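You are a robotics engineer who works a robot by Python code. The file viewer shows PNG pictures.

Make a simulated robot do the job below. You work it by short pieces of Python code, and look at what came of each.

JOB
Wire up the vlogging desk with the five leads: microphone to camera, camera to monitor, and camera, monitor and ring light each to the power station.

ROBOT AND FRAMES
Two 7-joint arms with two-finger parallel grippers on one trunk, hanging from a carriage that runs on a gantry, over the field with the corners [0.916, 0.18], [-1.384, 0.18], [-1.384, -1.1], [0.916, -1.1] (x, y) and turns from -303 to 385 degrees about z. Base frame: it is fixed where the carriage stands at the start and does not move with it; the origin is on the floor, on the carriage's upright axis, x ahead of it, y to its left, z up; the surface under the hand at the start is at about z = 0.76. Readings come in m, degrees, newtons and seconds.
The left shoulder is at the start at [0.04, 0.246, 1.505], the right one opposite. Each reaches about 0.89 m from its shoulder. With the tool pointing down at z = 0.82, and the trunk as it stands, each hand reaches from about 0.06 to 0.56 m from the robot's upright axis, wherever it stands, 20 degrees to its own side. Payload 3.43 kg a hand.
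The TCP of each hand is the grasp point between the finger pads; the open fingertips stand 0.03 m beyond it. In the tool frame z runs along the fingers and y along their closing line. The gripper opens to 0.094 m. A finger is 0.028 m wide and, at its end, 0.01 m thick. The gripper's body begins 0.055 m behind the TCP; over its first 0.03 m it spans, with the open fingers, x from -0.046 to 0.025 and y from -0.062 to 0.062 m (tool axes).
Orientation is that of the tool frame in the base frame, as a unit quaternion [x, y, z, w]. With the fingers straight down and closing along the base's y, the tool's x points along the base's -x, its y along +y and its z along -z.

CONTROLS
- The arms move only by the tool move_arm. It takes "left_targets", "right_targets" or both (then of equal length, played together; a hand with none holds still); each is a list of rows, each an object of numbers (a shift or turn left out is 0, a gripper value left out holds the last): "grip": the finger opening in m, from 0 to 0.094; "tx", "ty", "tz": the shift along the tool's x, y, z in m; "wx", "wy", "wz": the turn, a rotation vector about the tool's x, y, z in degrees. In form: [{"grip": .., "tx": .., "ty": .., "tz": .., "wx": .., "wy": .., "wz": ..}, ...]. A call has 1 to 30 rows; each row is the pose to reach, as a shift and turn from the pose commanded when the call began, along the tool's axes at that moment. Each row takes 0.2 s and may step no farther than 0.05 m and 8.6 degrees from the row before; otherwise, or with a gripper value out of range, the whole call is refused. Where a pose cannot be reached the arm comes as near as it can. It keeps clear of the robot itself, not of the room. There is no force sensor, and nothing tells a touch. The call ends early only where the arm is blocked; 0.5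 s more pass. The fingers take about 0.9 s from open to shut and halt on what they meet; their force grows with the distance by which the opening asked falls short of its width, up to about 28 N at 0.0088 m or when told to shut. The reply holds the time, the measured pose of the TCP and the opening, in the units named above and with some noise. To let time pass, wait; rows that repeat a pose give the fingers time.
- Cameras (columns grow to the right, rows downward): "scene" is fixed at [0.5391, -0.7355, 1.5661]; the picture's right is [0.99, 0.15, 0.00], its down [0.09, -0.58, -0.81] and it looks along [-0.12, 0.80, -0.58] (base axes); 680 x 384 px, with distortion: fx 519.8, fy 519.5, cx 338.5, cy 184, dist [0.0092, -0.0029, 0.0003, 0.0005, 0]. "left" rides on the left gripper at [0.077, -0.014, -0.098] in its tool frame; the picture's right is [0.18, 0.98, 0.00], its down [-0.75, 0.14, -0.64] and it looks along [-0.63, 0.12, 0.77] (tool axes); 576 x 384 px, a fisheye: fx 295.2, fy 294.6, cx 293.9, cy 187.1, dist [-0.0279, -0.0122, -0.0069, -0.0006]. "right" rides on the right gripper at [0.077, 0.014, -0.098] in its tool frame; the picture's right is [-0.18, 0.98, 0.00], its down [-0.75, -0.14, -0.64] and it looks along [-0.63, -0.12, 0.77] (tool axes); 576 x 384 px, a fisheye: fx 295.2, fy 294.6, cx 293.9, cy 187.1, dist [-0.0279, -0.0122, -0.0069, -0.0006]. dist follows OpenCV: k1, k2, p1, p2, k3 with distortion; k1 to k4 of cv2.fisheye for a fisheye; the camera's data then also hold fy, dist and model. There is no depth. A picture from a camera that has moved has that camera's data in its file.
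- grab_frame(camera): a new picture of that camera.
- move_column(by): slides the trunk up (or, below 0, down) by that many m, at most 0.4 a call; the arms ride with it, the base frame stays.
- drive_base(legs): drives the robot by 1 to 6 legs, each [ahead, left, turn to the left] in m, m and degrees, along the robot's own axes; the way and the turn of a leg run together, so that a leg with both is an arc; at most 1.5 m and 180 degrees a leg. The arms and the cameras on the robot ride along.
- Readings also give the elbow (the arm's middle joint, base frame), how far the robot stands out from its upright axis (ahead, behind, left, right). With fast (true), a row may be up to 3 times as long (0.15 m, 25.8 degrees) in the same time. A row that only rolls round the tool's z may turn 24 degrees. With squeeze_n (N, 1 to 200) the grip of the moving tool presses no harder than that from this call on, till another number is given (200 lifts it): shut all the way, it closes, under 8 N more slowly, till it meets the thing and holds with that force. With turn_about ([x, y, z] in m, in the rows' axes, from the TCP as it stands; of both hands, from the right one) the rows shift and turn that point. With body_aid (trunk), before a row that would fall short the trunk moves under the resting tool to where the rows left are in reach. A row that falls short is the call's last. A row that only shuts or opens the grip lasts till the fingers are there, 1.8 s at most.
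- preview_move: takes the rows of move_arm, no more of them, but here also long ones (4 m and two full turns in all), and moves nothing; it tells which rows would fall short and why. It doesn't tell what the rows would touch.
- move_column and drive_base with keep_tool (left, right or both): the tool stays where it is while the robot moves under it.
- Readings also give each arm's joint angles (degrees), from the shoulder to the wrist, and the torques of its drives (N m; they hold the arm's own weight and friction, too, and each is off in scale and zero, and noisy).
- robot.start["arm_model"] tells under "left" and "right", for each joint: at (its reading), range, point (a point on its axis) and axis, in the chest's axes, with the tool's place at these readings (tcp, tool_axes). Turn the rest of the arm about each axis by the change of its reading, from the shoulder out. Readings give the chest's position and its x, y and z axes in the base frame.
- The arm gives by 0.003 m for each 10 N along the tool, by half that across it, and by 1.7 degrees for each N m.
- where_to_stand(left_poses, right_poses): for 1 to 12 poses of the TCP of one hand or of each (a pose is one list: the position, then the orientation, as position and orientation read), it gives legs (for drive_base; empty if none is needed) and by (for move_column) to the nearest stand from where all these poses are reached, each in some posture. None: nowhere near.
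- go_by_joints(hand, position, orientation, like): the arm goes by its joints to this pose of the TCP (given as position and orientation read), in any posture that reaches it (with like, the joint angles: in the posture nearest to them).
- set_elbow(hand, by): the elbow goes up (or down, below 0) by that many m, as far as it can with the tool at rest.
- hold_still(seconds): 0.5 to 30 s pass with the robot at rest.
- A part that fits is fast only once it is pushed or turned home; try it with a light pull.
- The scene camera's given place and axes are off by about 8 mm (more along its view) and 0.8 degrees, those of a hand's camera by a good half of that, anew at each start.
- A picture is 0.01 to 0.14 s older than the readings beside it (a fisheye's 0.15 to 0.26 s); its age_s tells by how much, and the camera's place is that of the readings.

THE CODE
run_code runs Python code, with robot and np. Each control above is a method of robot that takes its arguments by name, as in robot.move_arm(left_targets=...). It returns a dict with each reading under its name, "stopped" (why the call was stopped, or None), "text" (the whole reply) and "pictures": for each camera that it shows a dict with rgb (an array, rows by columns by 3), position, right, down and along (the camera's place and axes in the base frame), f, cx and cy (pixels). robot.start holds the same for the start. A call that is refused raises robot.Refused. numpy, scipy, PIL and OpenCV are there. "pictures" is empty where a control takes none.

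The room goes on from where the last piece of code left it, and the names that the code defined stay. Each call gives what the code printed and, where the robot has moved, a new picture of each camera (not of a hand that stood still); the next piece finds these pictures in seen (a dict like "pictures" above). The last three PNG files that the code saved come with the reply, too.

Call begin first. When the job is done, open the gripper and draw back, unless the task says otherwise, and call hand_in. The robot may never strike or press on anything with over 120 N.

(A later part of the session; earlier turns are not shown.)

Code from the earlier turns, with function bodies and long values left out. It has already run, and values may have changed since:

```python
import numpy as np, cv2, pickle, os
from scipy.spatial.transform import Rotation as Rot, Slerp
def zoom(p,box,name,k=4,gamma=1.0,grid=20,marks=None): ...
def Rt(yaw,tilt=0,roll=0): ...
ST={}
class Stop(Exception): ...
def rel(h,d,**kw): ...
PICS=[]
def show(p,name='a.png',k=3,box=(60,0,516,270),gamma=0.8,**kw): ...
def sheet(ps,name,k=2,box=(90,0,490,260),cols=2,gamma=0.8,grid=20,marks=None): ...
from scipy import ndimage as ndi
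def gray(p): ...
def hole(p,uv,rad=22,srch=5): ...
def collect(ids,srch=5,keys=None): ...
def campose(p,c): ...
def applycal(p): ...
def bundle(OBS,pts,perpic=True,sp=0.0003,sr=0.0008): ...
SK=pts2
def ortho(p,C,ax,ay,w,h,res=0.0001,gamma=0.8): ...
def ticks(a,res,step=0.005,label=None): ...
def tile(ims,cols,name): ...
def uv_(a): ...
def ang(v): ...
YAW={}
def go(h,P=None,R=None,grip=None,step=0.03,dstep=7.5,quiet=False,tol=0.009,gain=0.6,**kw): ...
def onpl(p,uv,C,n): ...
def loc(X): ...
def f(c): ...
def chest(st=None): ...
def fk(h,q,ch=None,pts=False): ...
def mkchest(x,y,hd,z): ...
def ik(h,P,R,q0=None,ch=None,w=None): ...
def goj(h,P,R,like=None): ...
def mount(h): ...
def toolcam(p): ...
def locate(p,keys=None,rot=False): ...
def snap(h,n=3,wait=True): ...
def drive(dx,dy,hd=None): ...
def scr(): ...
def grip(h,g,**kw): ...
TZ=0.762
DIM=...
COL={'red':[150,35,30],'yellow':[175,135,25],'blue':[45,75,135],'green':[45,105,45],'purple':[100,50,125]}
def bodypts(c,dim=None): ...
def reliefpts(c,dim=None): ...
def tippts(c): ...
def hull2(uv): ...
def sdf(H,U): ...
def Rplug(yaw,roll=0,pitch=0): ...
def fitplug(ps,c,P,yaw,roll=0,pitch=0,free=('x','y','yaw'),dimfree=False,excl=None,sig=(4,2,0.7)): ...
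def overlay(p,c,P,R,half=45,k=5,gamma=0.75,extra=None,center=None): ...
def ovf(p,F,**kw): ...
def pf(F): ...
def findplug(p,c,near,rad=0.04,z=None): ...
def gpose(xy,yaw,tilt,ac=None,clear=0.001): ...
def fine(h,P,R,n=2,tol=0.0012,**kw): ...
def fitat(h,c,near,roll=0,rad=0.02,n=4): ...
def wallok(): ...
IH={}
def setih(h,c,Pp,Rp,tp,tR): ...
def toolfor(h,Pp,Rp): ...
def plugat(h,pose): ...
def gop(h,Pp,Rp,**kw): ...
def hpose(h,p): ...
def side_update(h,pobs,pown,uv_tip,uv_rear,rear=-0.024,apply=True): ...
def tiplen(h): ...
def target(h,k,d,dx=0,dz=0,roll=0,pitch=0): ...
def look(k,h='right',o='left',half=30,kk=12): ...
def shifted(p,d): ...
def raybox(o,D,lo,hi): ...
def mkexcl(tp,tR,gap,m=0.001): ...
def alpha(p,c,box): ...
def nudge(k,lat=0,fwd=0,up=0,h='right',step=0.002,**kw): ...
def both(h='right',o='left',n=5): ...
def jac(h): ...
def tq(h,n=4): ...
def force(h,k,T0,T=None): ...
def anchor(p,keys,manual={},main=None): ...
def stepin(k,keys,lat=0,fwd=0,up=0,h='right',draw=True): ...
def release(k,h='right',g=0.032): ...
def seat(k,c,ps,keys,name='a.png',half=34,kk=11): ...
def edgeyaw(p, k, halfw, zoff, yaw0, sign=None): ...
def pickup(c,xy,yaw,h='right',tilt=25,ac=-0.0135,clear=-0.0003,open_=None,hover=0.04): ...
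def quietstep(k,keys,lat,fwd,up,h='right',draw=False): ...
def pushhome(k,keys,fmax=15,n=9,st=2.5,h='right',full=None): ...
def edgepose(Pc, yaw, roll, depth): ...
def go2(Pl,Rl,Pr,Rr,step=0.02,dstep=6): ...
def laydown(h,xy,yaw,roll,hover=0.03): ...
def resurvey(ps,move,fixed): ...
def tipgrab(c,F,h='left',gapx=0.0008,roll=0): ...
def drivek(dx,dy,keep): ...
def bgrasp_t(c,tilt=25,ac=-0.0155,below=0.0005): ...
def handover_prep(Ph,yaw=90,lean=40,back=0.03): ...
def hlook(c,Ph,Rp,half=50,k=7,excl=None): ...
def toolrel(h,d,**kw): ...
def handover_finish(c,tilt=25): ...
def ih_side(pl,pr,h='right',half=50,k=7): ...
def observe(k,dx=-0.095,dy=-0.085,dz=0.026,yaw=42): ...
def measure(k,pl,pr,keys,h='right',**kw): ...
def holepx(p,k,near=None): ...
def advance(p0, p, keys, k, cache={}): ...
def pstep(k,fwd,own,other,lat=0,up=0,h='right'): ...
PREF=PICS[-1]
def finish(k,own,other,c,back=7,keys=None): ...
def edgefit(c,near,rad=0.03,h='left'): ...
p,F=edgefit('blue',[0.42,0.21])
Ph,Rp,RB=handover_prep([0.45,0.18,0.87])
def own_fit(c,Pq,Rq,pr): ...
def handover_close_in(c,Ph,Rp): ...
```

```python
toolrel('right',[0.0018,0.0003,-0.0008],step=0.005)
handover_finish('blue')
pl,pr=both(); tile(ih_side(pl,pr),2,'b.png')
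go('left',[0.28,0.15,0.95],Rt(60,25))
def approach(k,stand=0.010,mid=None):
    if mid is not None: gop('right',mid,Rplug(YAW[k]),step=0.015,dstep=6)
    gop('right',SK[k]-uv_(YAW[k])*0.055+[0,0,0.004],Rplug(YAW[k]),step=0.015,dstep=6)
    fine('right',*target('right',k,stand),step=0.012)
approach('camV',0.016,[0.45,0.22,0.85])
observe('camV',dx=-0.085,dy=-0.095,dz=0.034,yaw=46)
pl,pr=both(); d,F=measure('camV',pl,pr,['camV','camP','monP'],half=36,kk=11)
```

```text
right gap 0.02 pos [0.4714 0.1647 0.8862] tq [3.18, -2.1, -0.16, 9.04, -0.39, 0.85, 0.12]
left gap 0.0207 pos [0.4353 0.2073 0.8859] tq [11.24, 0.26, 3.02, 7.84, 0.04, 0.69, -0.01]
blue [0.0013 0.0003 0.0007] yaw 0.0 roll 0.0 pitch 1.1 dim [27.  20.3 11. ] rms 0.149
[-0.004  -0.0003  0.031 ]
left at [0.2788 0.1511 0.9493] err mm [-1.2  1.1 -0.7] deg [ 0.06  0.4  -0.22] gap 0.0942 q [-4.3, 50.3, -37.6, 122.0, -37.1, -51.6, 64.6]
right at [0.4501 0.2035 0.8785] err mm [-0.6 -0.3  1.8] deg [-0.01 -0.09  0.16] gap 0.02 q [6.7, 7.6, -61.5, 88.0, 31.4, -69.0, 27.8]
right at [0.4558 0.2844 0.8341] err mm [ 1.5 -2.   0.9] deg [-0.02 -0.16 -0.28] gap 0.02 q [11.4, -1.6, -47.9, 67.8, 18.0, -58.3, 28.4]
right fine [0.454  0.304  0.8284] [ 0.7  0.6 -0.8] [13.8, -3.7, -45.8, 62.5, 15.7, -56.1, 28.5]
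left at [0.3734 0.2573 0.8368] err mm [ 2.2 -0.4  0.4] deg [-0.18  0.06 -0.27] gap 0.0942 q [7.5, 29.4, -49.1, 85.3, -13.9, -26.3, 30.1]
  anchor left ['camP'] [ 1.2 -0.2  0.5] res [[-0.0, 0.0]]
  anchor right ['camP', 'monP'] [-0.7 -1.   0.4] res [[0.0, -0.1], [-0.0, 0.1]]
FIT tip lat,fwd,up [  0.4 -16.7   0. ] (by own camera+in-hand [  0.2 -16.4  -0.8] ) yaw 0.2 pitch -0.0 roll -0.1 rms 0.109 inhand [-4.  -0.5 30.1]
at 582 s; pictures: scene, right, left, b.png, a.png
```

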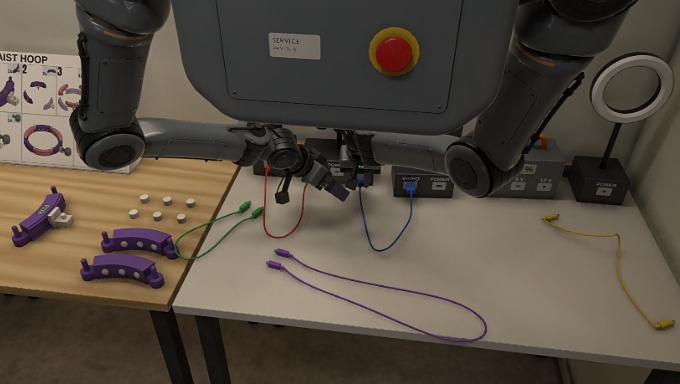

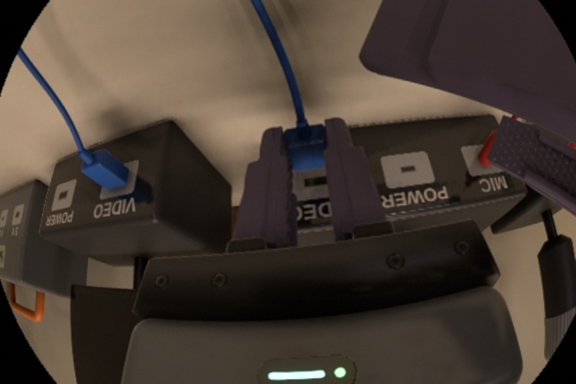

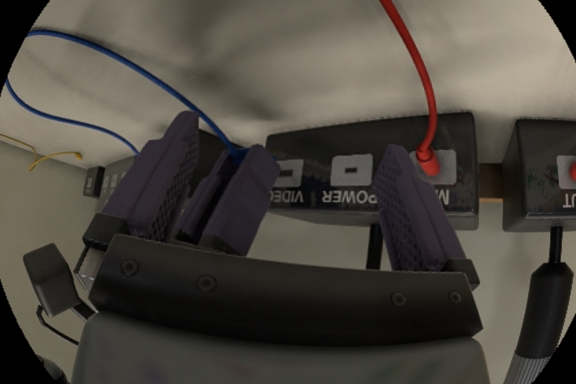

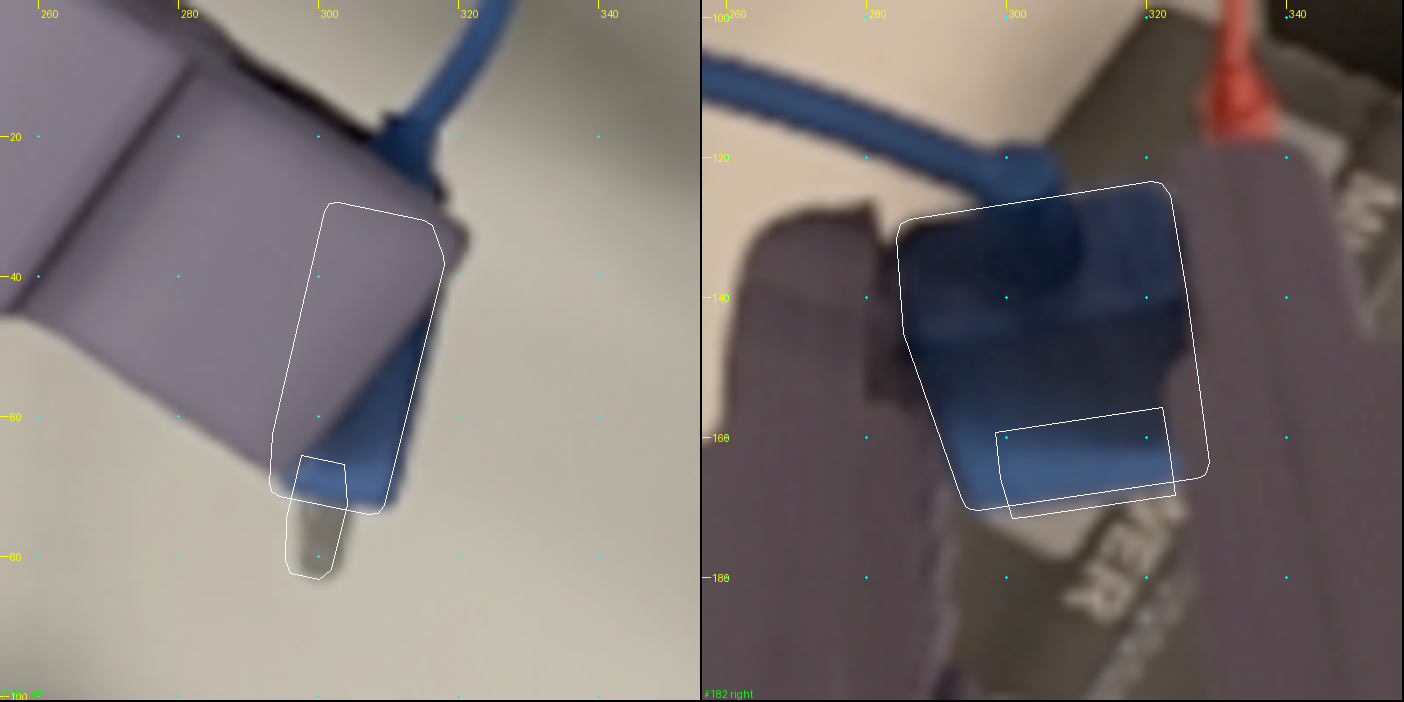

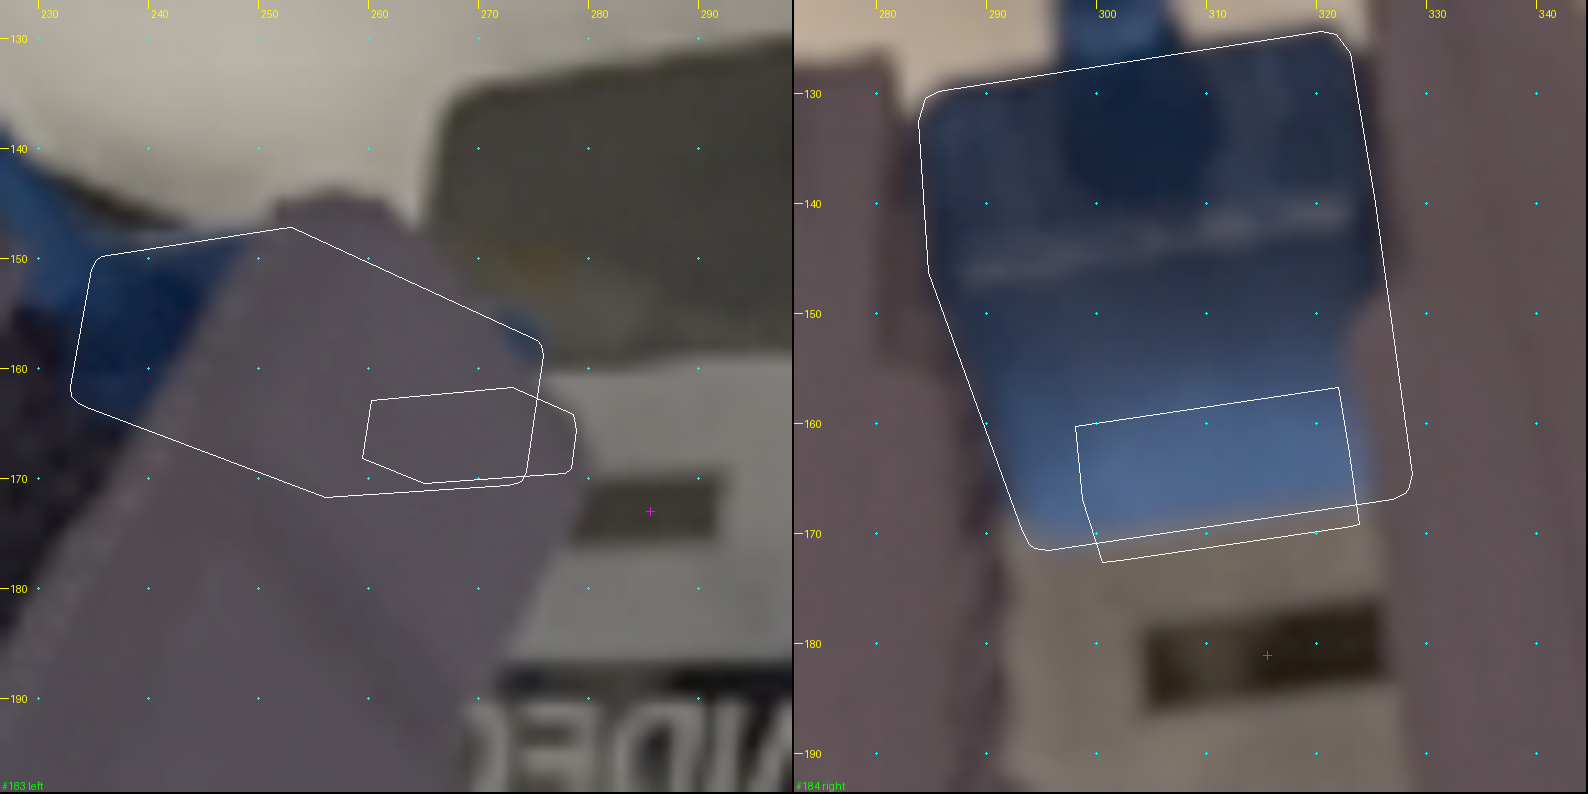

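```python
d,F=measure('camV',pl,pr,['camV','camP','monP'],update=True,draw=False)
T0=tq('right',3)
d,Fv=quietstep('camV',['camP','monP'],0.2-d[0]*1000,-d[1]*1000-4.5,0.1-d[2]*1000,draw=True)
if abs(d[0]-0.0003)>0.0005 or abs(d[2]-0.0001)>0.0006:
    d,Fv=quietstep('camV',['camP','monP'],(0.3-d[0]*1000)*.8,1,(0.1-d[2]*1000)*.8,draw=True)
def push(k,own,other,d0,full,fmax=14.5,st=2.5,early=8.5):
    global PREF
    PREF=PICS[-1]
    for i in range(14):
        Fv,a,b,pr=pstep(k,st,own,other)
        dep=d0+(np.mean([x[1] for x in a]) if a else (pr['tp']-PREF['tp'])@uv_(YAW[k])*1000)
        if Fv[1]>fmax or (Fv[1]>early and dep<1.5): break
    print('depth %.1f of %.1f'%(dep,full)); return dep
if abs(d[0]-0.0003)<0.0008 and abs(d[2]-0.0001)<0.0009: push('camV',['camP'],['monP'],d[1]*1000,8.5)
```

```text
anchor right ['camP', 'monP'] [-0.7 -1.   0.4] res [[0.0, -0.1], [-0.0, 0.1]]
FIT tip lat,fwd,up [  0.4 -16.7   0. ] (by own camera+in-hand [  0.2 -16.4  -0.8] ) yaw 0.2 pitch -0.0 roll -0.1 rms 0.109 inhand [-4.  -0.5 30.1]
step 12.2 tip [-1.  -5.   1.6] F [-0.1  0.2  0.1] tcp [0.4514 0.317  0.8294]
step 1.0 tip [ 0.1 -3.9  0.6] F [ 0.1 -0.1  0.7] tcp [0.4528 0.317  0.829 ]
step 2.5 F [-0.   1.4 -2.4] tcp adv 3.7 rel device [('camP', 3.9, 1.1)] rel others [('monP', 3.3)]
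step 2.5 F [-0.5  4.4 -4.3] tcp adv 5.8 rel device [('camP', 5.3, 0.7)] rel others [('monP', 4.4)]
step 2.5 F [-1.1  6.4 -7.5] tcp adv 5.3 rel device [('camP', 6.4, 1.0)] rel others [('monP', 5.6)]
step 2.5 F [-2.2 10.  -9.7] tcp adv 7.1 rel device [('camP', 7.5, 1.0)] rel others [('monP', 6.7)]
step 2.5 F [-0.4  8.6 -8.6] tcp adv 10.4 rel device [('camP', 10.8, 0.9)] rel others [('monP', 10.2)]
step 2.5 F [ -1.1  11.7 -10.3] tcp adv 12.2 rel device [('camP', 11.6, 0.9)] rel others [('monP', 10.8)]
step 2.5 F [ -2.   15.4 -11.8] tcp adv 13.0 rel device [('camP', 11.7, 0.9)] rel others [('monP', 10.4)]
depth 7.8 of 8.5
at 604 s; pictures: scene, right, a.png
```

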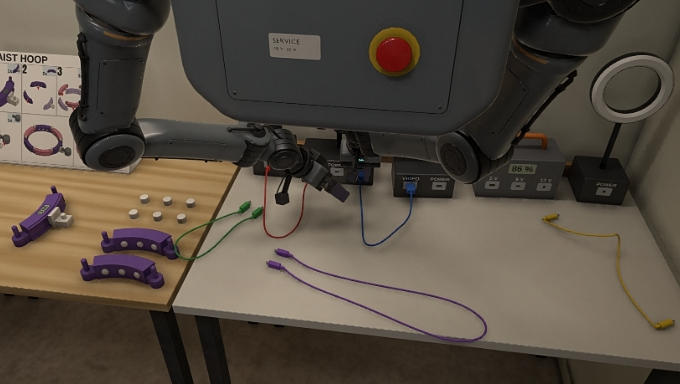

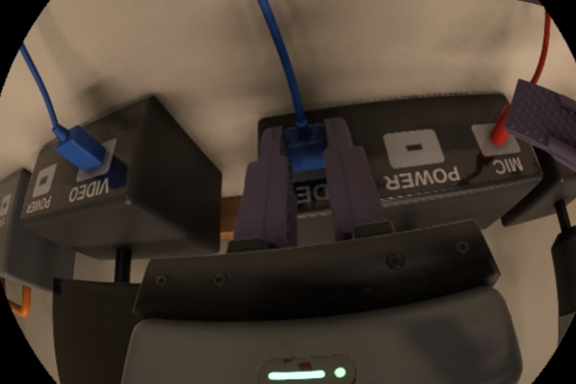

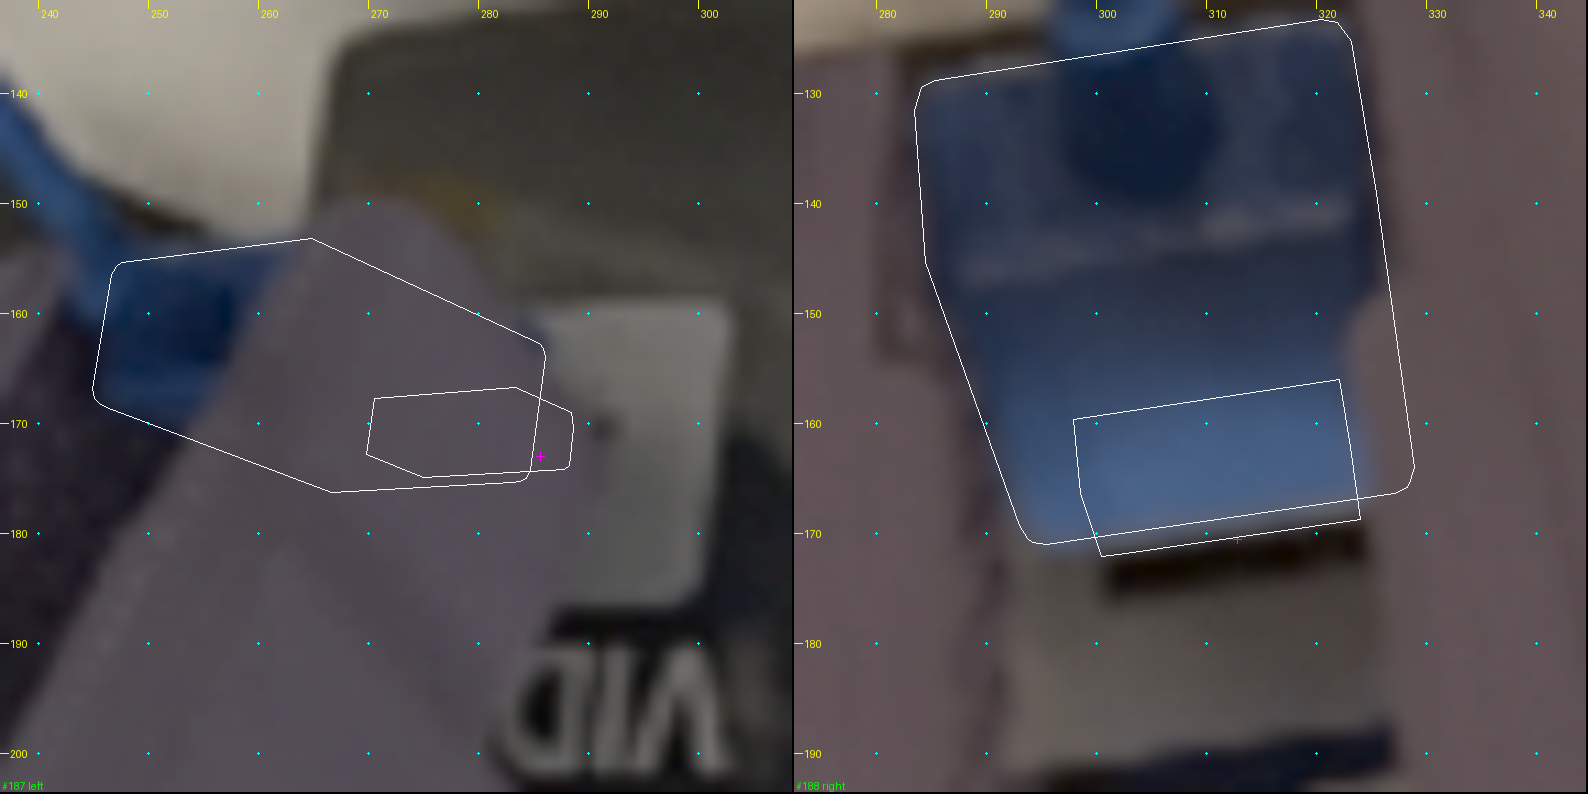

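```python
finish('camV',['camP'],['monP'],'blue')
```

```text
step -7.0 F [ 1.3  0.  -3.8] tcp adv 11.9 rel device [('camP', 12.0, 1.0)] rel others [('monP', 10.5)]
step -2.0 F [ 2.6 -4.9  1.1] tcp adv 11.9 rel device [('camP', 12.0, 1.1)] rel others [('monP', 10.6)]
right gap 0.0378 pos [0.4531 0.3283 0.8273] tq [13.06, -7.88, 1.44, 8.68, 0.36, 0.26, 0.12]
  anchor left ['camP'] [ 0.8 -0.1  0.8] res [[-0.0, 0.0]]
  anchor right ['camP'] [-0.3  0.   0.2] res [[0.0, 0.0]]
at 612 s; pictures: scene, right, a.png
```

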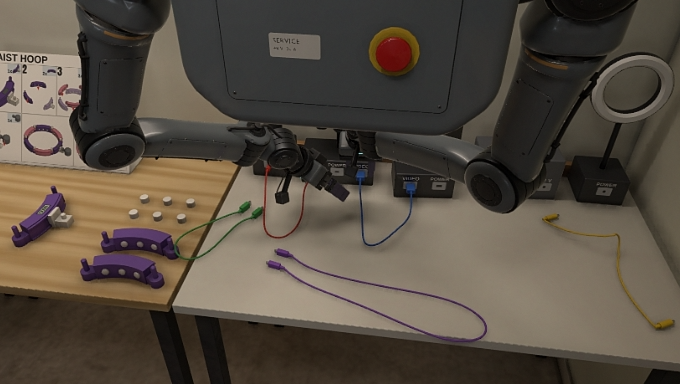

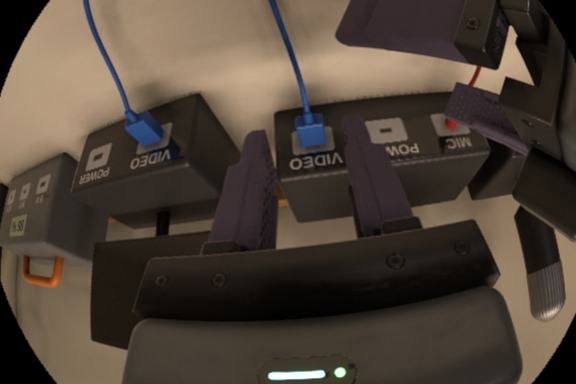

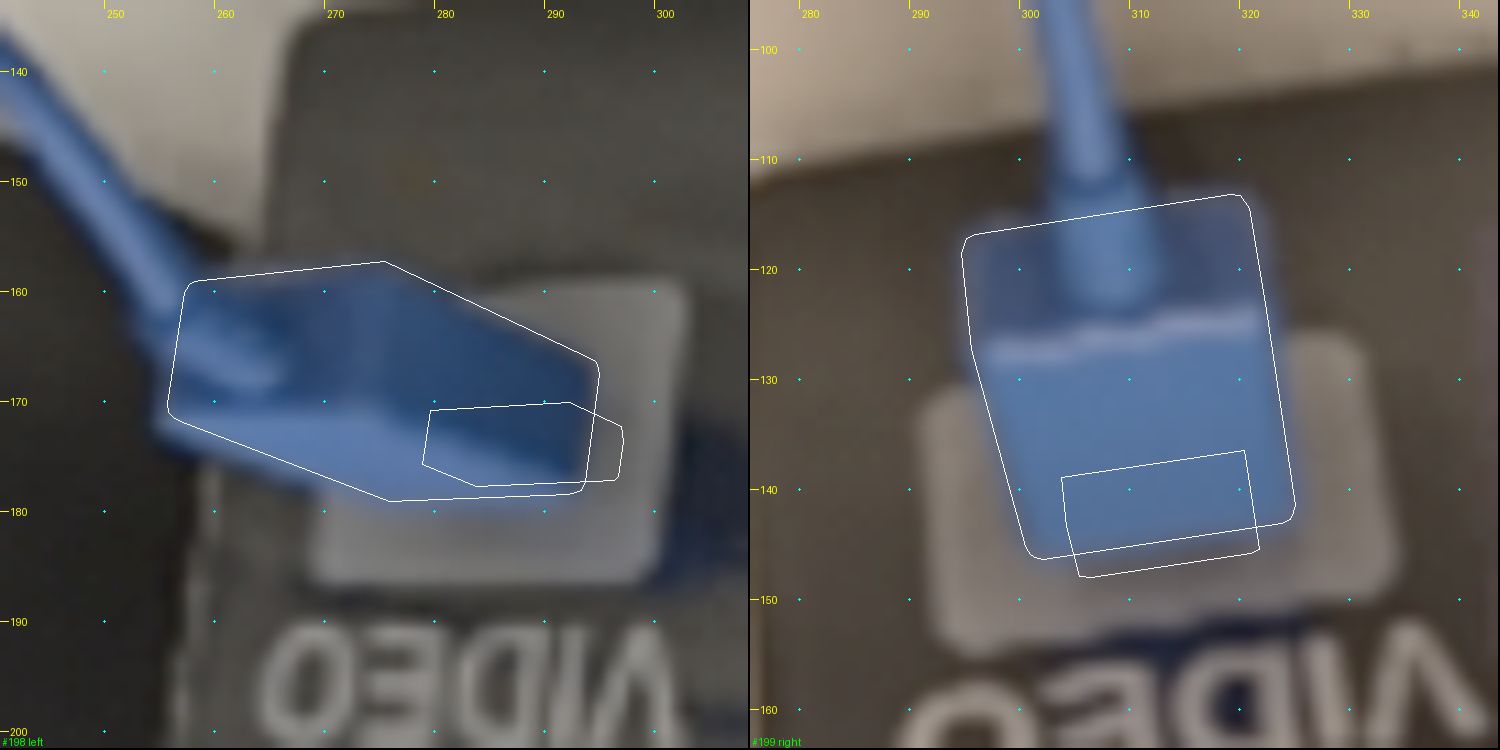

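```python
go('right',[0.62,0.16,0.95],Rt(95,20),quiet=True)
go('left',[0.33,0.18,0.93],Rt(70,20),quiet=True)
drive(-0.08,-0.06)
goj('left',[0.28,0.10,0.93],Rt(130,0))
go('left',[0.30,0.075,0.84],Rt(166,0),grip=0.04)
p=snap('left',4)
def chroma(p,uv,c='purple'):
    a=p['rgb'][uv[1]-1:uv[1]+2,uv[0]-1:uv[0]+2].reshape(-1,3).mean(0); bg=np.array({'left':[170,165,150],'right':[175,153,130]}[p['cam']],float); bg/=np.linalg.norm(bg)
    col=np.array(COL[c],float)*(np.array([1.04,.96,.9]) if p['cam']=='right' else 1); v=col-(col@bg)*bg; v/=np.linalg.norm(v); return a.round(),round(a@v/np.linalg.norm(a),3)
print([chroma(PICS[26],u) for u in[(300,88),(272,147),(274,138),(170,150),(410,190)]],[chroma(PICS[183],u) for u in[(250,180),(260,170)]],[chroma(PICS[175],(250,170))])
print([chroma(PICS[95],u) for u in[(313,60),(315,75),(240,170),(365,150)]],[chroma(PICS[184],u) for u in[(280,170),(335,160)]],[chroma(PICS[180],(320,185))])
```

```text
base [0.3908, -0.2379, 89.5] None L [0.2515 0.1183 0.9278] R [0.5438 0.104  0.9491] [0.397, 0.105, 0.48, 0.418]
left goj at [0.2801 0.1004 0.9307] err [0.1 0.4 0.7] q [-10.6, 4.4, -23.4, 108.6, -0.5, -97.2, 64.8] wanted [-11.   5. -24. 109.   0. -97.  64.]
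left at [0.2984 0.0756 0.8393] err mm [-1.6  0.6 -0.7] deg [-0.1   0.13  0.22] gap 0.0398 q [-11.4, 4.3, -30.4, 94.7, 17.2, -82.4, 90.2]
[(array([56., 31., 68.]), np.float64(0.322)), (array([ 98.,  61., 117.]), np.float64(0.275)), (array([40., 22., 52.]), np.float64(0.338)), (array([37., 33., 41.]), np.float64(0.122)), (array([47., 42., 53.]), np.float64(0.133))] [(array([41., 35., 40.]), np.float64(0.097)), (array([42., 37., 44.]), np.float64(0.11))] [(array([41., 36., 43.]), np.float64(0.108))]
[(array([88., 46., 87.]), np.float64(0.281)), (array([86., 45., 86.]), np.float64(0.283)), (array([51., 39., 40.]), np.float64(0.073)), (array([47., 36., 36.]), np.float64(0.071))] [(array([50., 38., 42.]), np.float64(0.093)), (array([50., 38., 41.]), np.float64(0.091))] [(array([74., 59., 65.]), np.float64(0.099))]
at 621 s; pictures: scene, right, left
```

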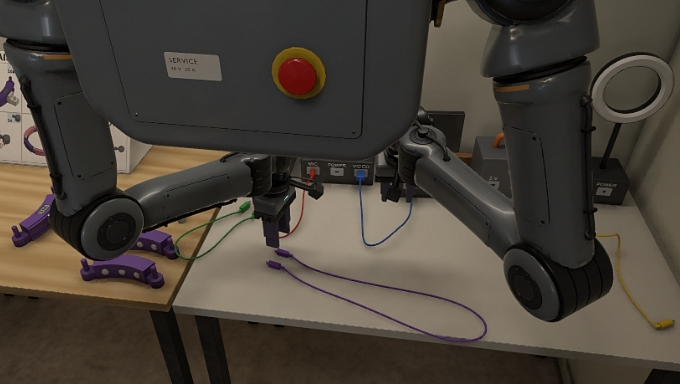

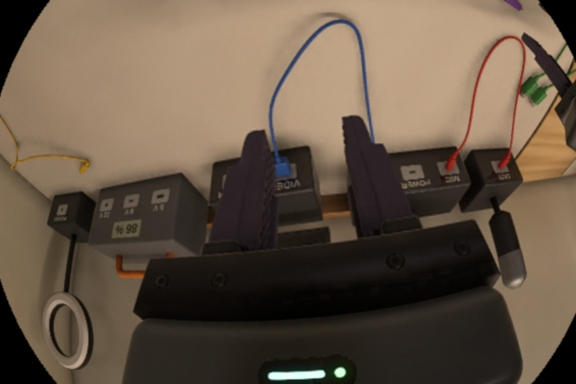

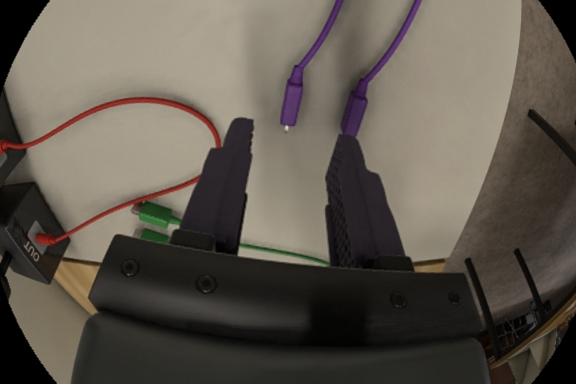

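```python
def alpha(p,c,box):
    x0,y0,x1,y1=box; a=p['rgb'][y0:y1,x0:x1].astype(float)
    bg={'left':[170,165,150],'right':[175,153,130],'scene':[150,140,125]}[p['cam']]; bg=np.array(bg,float); bg/=np.linalg.norm(bg)
    col=np.array(COL[c],float)*(np.array([1.04,.96,.9]) if p['cam']=='right' else 1); v=col-(col@bg)*bg; v/=np.linalg.norm(v)
    s=a@v; I=np.linalg.norm(a,axis=2); s0=s-{'red':0.06,'yellow':0.03,'green':0.02,'blue':0.05,'purple':0.0}[c]*I
    if c=='purple':
        s0=s-0.10*np.minimum(I,75); gate=ndi.gaussian_filter(ndi.binary_dilation(ndi.gaussian_filter(s,0.6)/(ndi.gaussian_filter(I,0.6)+3)>0.17,iterations=2).astype(float),0.5); s0=s0*gate
    sm=ndi.gaussian_filter(s0,0.6); g=max(np.percentile(sm,99),3)
    ref=np.maximum(ndi.maximum_filter(sm,size=5)*0.9,0.22*g)
    return np.clip(s0/ref,0,1)
F=fitplug([p],'purple',[0.306,0.075,TZ+0.0068],166,90,free=('x','y','yaw','roll')); pf(F)
tile([ovf(p,F)]+tipgrab('purple',F,gapx=0.0003),3,'a.png')
```

```text
purple [0.3053 0.0741 0.7688] yaw 165.9 roll 88.5 pitch 0.0 dim [27.  13.5  8.7] rms 0.059
left fine [0.2782 0.08   0.7916] [-0.5 -0.8 -0.9] [-11.2, 1.1, -23.8, 85.6, 13.7, -74.5, 86.8]
purple [0.3057 0.0742 0.7688] yaw 165.6 roll 88.6 pitch 0.0 dim [27.  13.5  8.7] rms 0.050
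 err [ 0.7 -0.7  0. ]
purple [0.3057 0.0742 0.7688] yaw 165.6 roll 88.5 pitch 0.0 dim [27.  13.5  8.7] rms 0.051
 err [ 0.7 -0.6  0. ]
purple [0.3061 0.0742 0.7688] yaw 165.6 roll 89.2 pitch 0.0 dim [27.  13.5  8.7] rms 0.051
 err [-0.9  0.2  0. ]
left gap 0.0089 pos [0.2786 0.0817 0.7923] tq [5.25, -3.33, -0.64, 8.37, -0.05, -0.03, 0.0]
in hand [0.0266 0.     0.0233]
at 630 s; pictures: scene, left, a.png
```

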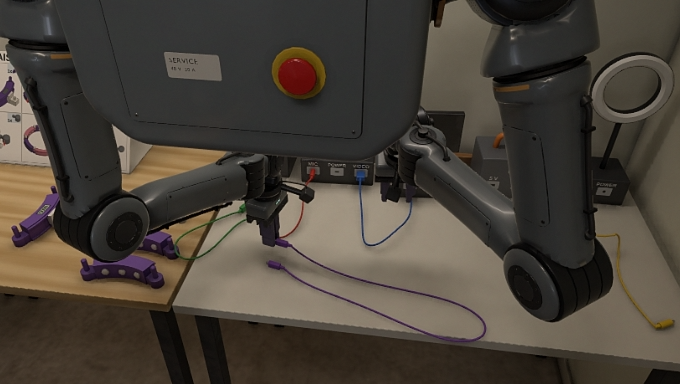

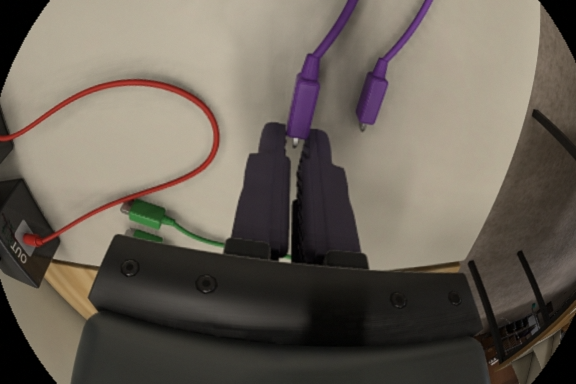

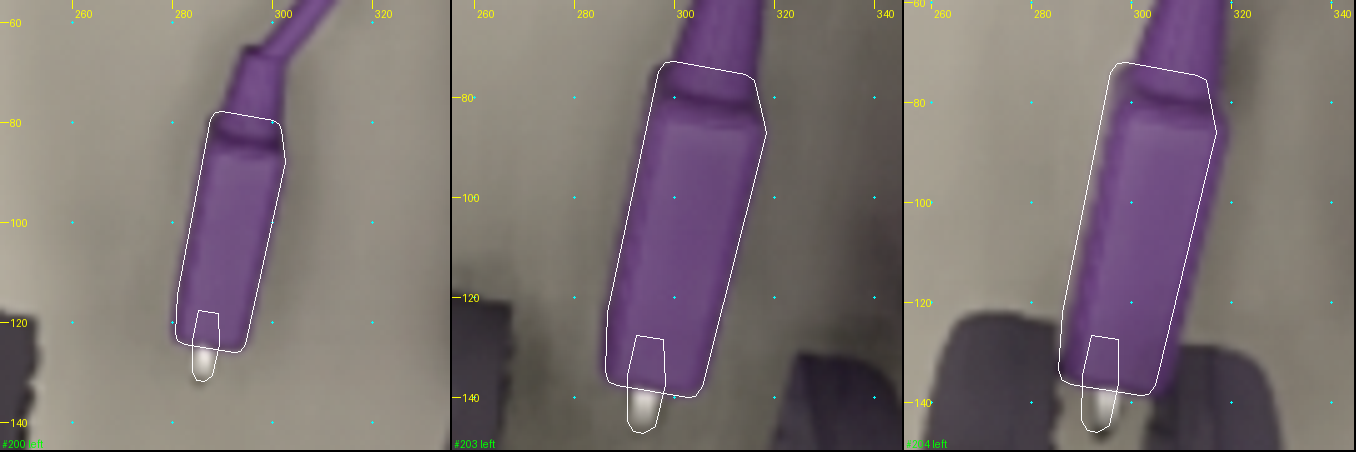

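```python
rel('left',[0,0,-0.0295],step=0.006,quiet=True); grip('left',0.024)
def tipgrab(c,F,h='left',want=0.0281,again=False):
    W=DIM[c][1]; f=uv_(F['yaw']); R=Rt(F['yaw'],0)
    def pose(F): return F['P']*[1,1,0]+[0,0,TZ+W/2]+uv_(F['yaw'])*want+R[:,2]*(W/2-0.0015-0.029)
    P=pose(F)
    if not again: go(h,P+[0,0,0.02],R,grip=0.026,quiet=True); fine(h,P,R,step=0.005)
    for it in range(6):
        p0=snap(h,4); F0=fitplug([p0],c,F['P'],F['yaw'],F['roll'],free=('x','y','yaw','roll'),sig=(2,.7),excl=mkexcl(p0['tp'],p0['tR'],ST[h+'_finger_gap']))
        e=(pose(F0)-p0['tp'])*[1,1,0]; print(' err',(e@R*1000).round(1),'yaw',round(F0['yaw'],1),'z',p0['tp'][2].round(4))
        if abs(e@f)<0.0005 and np.linalg.norm(e)<0.0015: break
        rel(h,e*0.8,gain=0,quiet=True)
    t=p0['tR'].T@(F0['P']-[0,0,0.001]-p0['tp']); t[1]=0.0005
    grip(h,0); IH[h]=dict(c=c,t=t,R=Rt(0,0).T@Rplug(0,90)); print('in hand',t)
    rel(h,[0,0,0.03],step=0.008,quiet=True); p2=snap(h,4)
    return [ovf(p0,F0,half=45,k=5),overlay(p2,c,*plugat(h,(p2['tp'],p2['tR'])),half=45,k=5)]
tile(tipgrab('purple',F,again=True),2,'a.png')
```

```text
left gap 0.0238 pos [0.28   0.0797 0.7924] tq [5.74, -3.3, -0.8, 8.24, 0.02, -0.07, 0.0]
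 err [-1.3  0.8  0. ] yaw 165.8 z 0.7918
 err [-1.2  0.8  0. ] yaw 165.8 z 0.7918
 err [0.2 0.2 0. ] yaw 165.8 z 0.7916
left gap 0.0011 pos [0.2774 0.0804 0.7917] tq [5.33, -3.36, -0.65, 8.53, 0.0, -0.05, -0.01]
in hand [0.0281 0.0005 0.024 ]
at 637 s; pictures: scene, left, a.png
```

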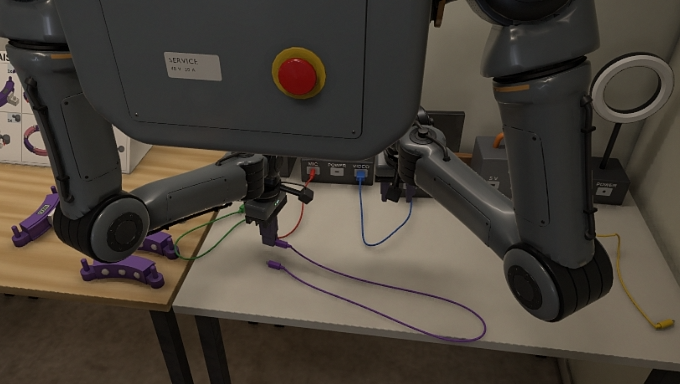

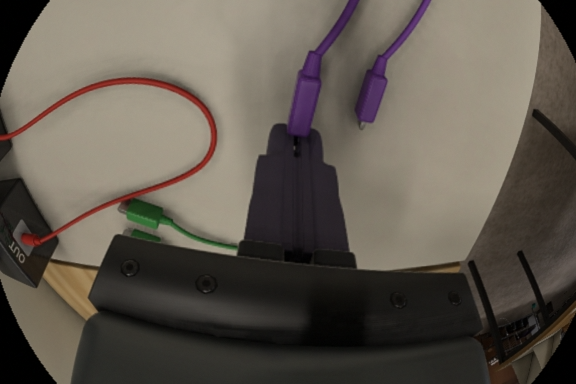

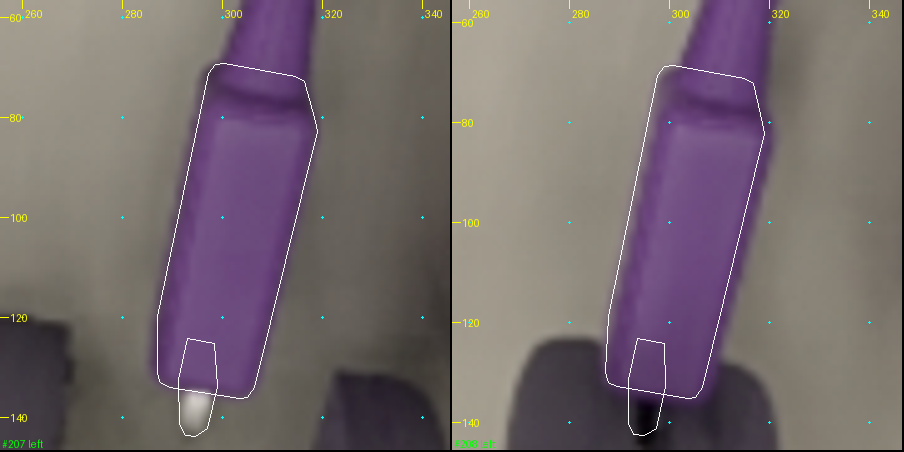

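```python
go('left',[0.32,0.11,0.88],Rt(135,0),step=0.012,dstep=5,quiet=True)
go('right',[0.62,0.08,0.96],Rt(90,20),quiet=True)
drive(0.0,0.05)
Ph,Rp,RB=handover_prep([0.38,0.17,0.87],yaw=98)
def bgrasp_t(c,tilt=25,ac=-0.0165,below=0.0005):
    R=Rt(0,tilt); corner=0.014*R[:,0]+0.029*R[:,2]
    return R.T@(corner+np.array([-ac,0,DIM[c][2]/2+below]))
t=handover_close_in('purple',Ph,Rp)
```

```text
base [0.3925, -0.1916, 89.6] None L [0.319  0.1608 0.8794] R [0.621  0.1263 0.9607] [0.4, 0.175, 0.317, 0.343]
left at [0.3596 0.1956 0.889 ] err mm [-1.6 -0.2  0.3] deg [0.13 0.06 0.16] gap 0.0011 q [0.4, 4.8, -9.3, 84.1, -67.9, -43.2, 83.8]
right at [0.4691 0.1296 0.9411] err mm [-0.9  0.6  1.1] deg [-0.05 -0.03  0.08] gap 0.0299 q [-20.6, 11.7, -3.1, 106.3, -60.8, -24.5, 70.9]
every row is in reach
right at [0.4263 0.1474 0.9037] err mm [ 1.1 -0.9 -1.4] deg [-0.1  -0.15  0.18] gap 0.0299 q [-16.4, 7.3, -8.4, 96.1, -53.6, -25.7, 62.8]
purple [0.3798 0.1737 0.8711] yaw 97.6 roll 50.0 pitch 0.8 dim [27.  13.5  8.7] rms 0.162
plug in right tool [-6.4  2.7 62.3] want [-3.   0.  31.6] rot [-0.3 -1.  -0.2]
own fit [-3.2 -1.1 35.3] rms 0.160
at 654 s; pictures: scene, right, left, a.png
```

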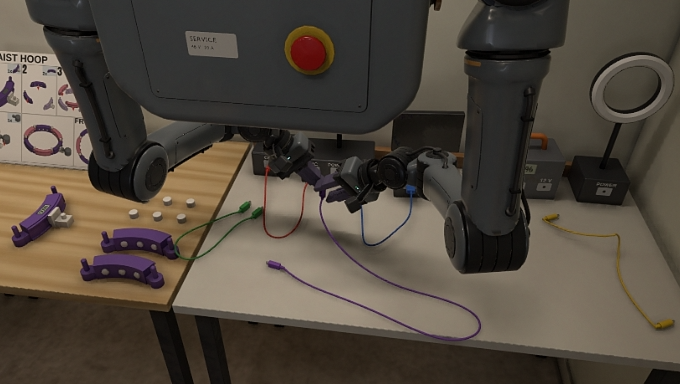

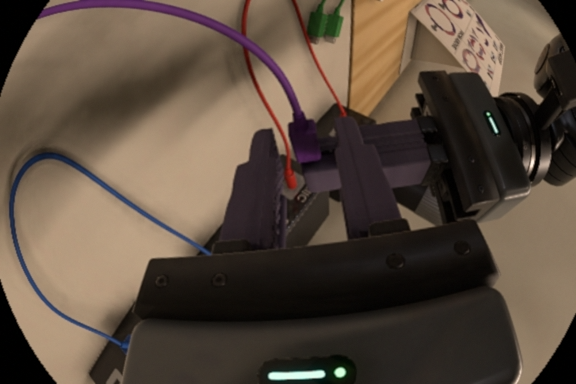

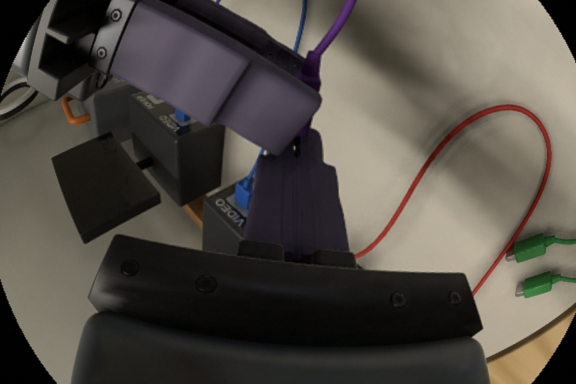

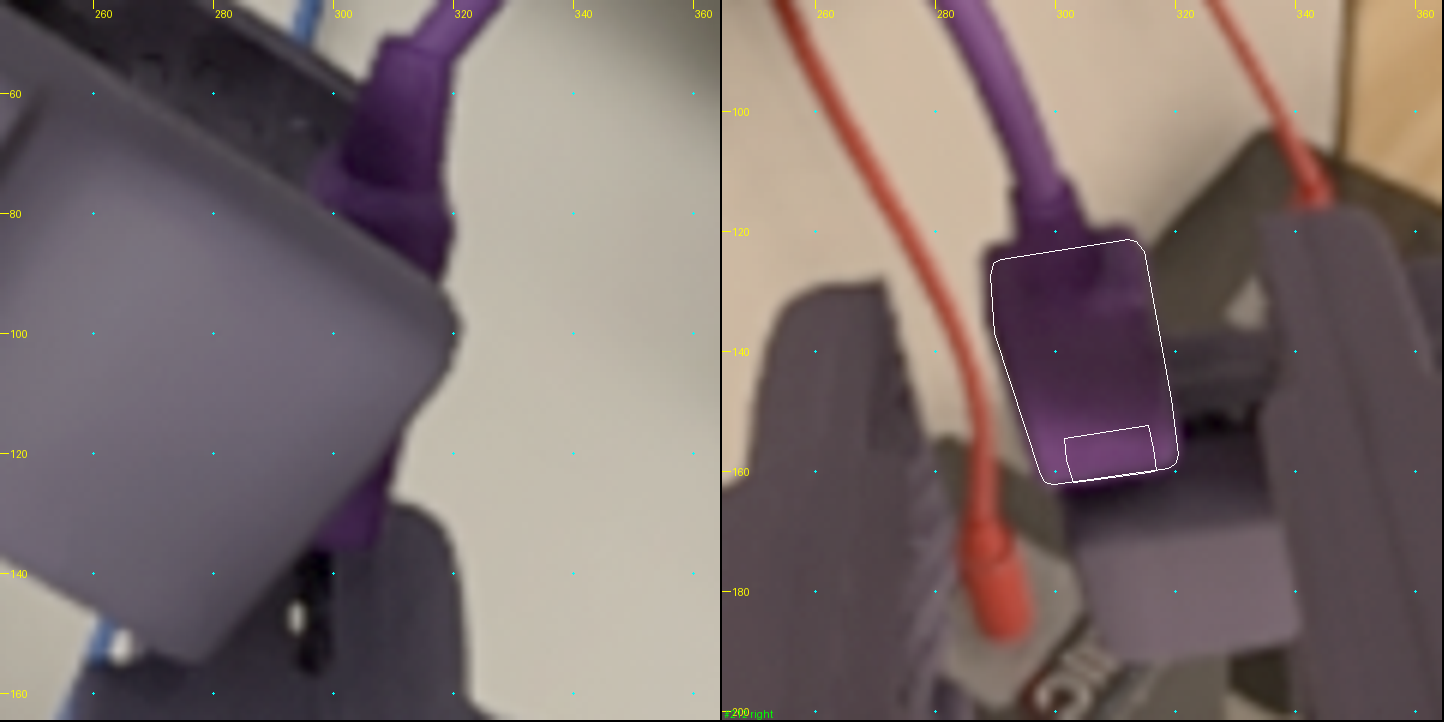

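```python
toolrel('right',[0.0025,-0.0005,-0.001],step=0.005)
handover_finish('purple')
pl,pr=both(); tile(ih_side(pl,pr),2,'b.png')
go('left',[0.21,0.14,0.95],Rt(60,25))
```

```text
right gap 0.0129 pos [0.4038 0.1588 0.8912] tq [4.23, -1.26, 0.63, 8.92, -0.34, 0.84, 0.16]
left gap 0.0206 pos [0.361  0.1956 0.891 ] tq [9.69, -1.55, 0.57, 8.1, -0.13, 0.63, -0.01]
purple [-0.0008  0.0001 -0.0015] yaw 0.0 roll 0.0 pitch -1.3 dim [27.  13.5  8.7] rms 0.206
[-0.0016 -0.0005  0.0336]
left at [0.2108 0.1395 0.9517] err mm [ 0.8 -0.5  1.7] deg [ 0.08 -0.14 -0.16] gap 0.0938 q [-10.9, 43.3, -28.4, 121.9, -39.8, -54.4, 58.6]
at 661 s; pictures: scene, right, left, b.png
```

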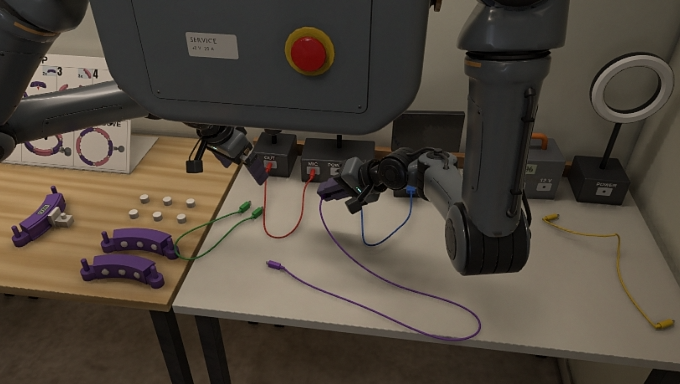

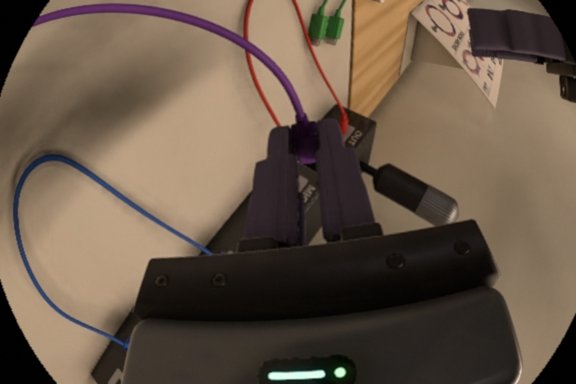

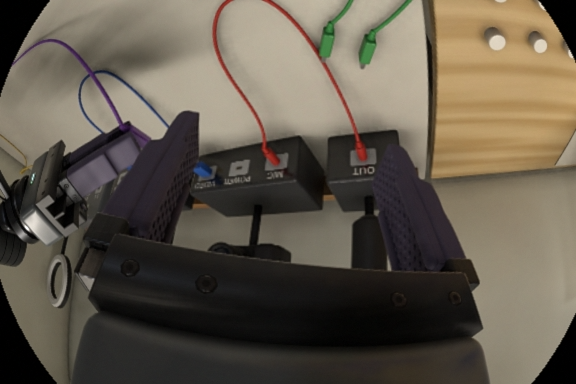

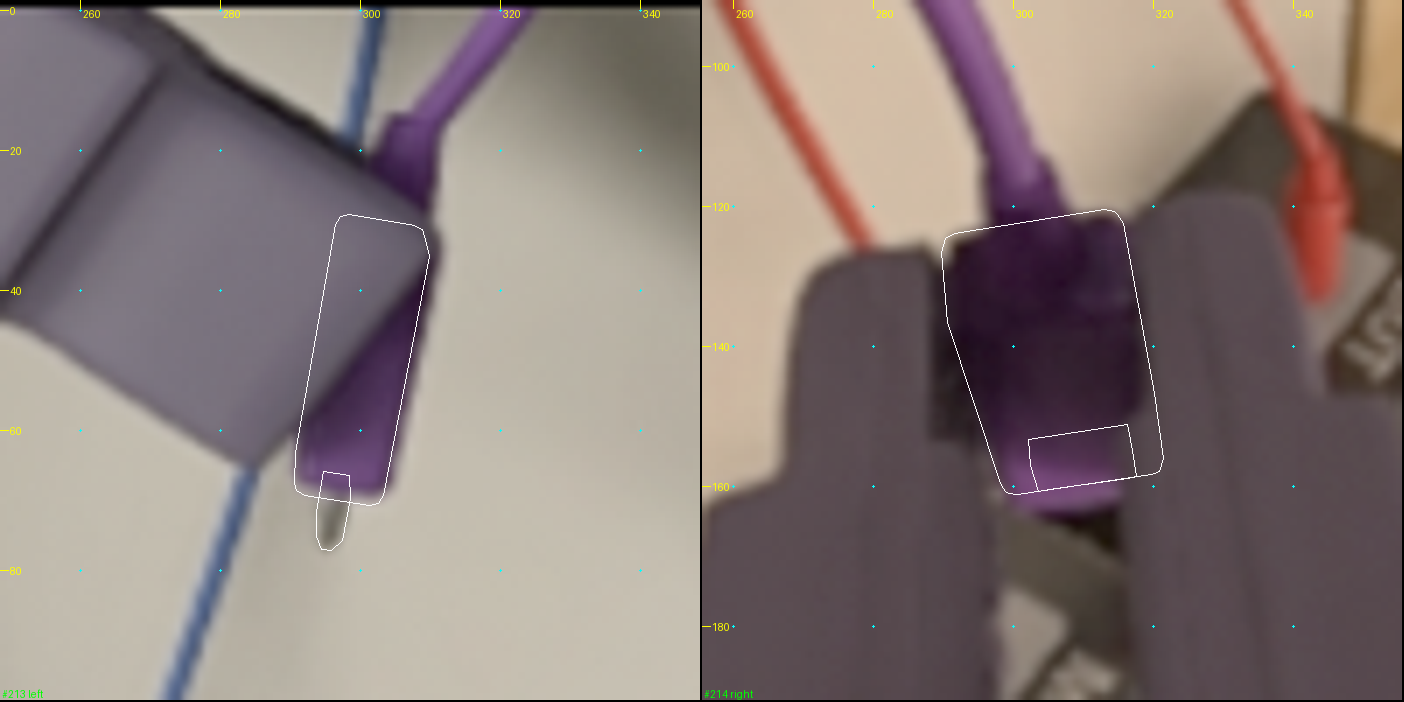

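```python
IH['right']['R']=Rt(0,25).T@Rplug(0,0,-0.3); IH['right']['t']=np.array([-0.0022,-0.0005,0.0325])
approach('camP',0.016,[0.385,0.22,0.85])
observe('camP',dx=-0.095,dy=-0.088,dz=0.032,yaw=42)
pl,pr=both(n=8); d,F=measure('camP',pl,pr,['camP','monP'],half=36,kk=11)
```

```text
right at [0.3853 0.2057 0.8772] err mm [-0.1  1.6 -1.2] deg [-0.21 -0.06 -0.58] gap 0.0129 q [7.9, 9.7, -61.1, 88.3, 26.9, -68.1, 32.6]
right at [0.3937 0.2801 0.835 ] err mm [ 1.4 -3.  -0. ] deg [0.44 0.33 0.01] gap 0.0129 q [12.0, 1.8, -49.1, 69.5, 14.6, -57.0, 32.6]
right fine [0.3915 0.3039 0.8306] [ 0.4  1.3 -0.4] [15.1, -0.8, -47.3, 63.6, 12.7, -55.4, 32.5]
left at [0.2978 0.2587 0.8366] err mm [-1.1 -1.8  2. ] deg [-0.06  0.28  0.22] gap 0.0938 q [6.4, 25.6, -41.6, 82.1, -20.4, -25.5, 23.5]
  anchor left ['camP'] [-0.2 -0.  -0.6] res [[0.0, -0.0]]
  anchor right ['camP'] [1.3 0.4 0.8] res [[-0.0, 0.0]]
FIT tip lat,fwd,up [  2.  -13.   -0.4] (by own camera+in-hand [  1.8 -14.9   0.9] ) yaw 0.0 pitch 0.2 roll -0.3 rms 0.174 inhand [-3.3 -0.7 34.5]
at 670 s; pictures: scene, right, left, a.png
```

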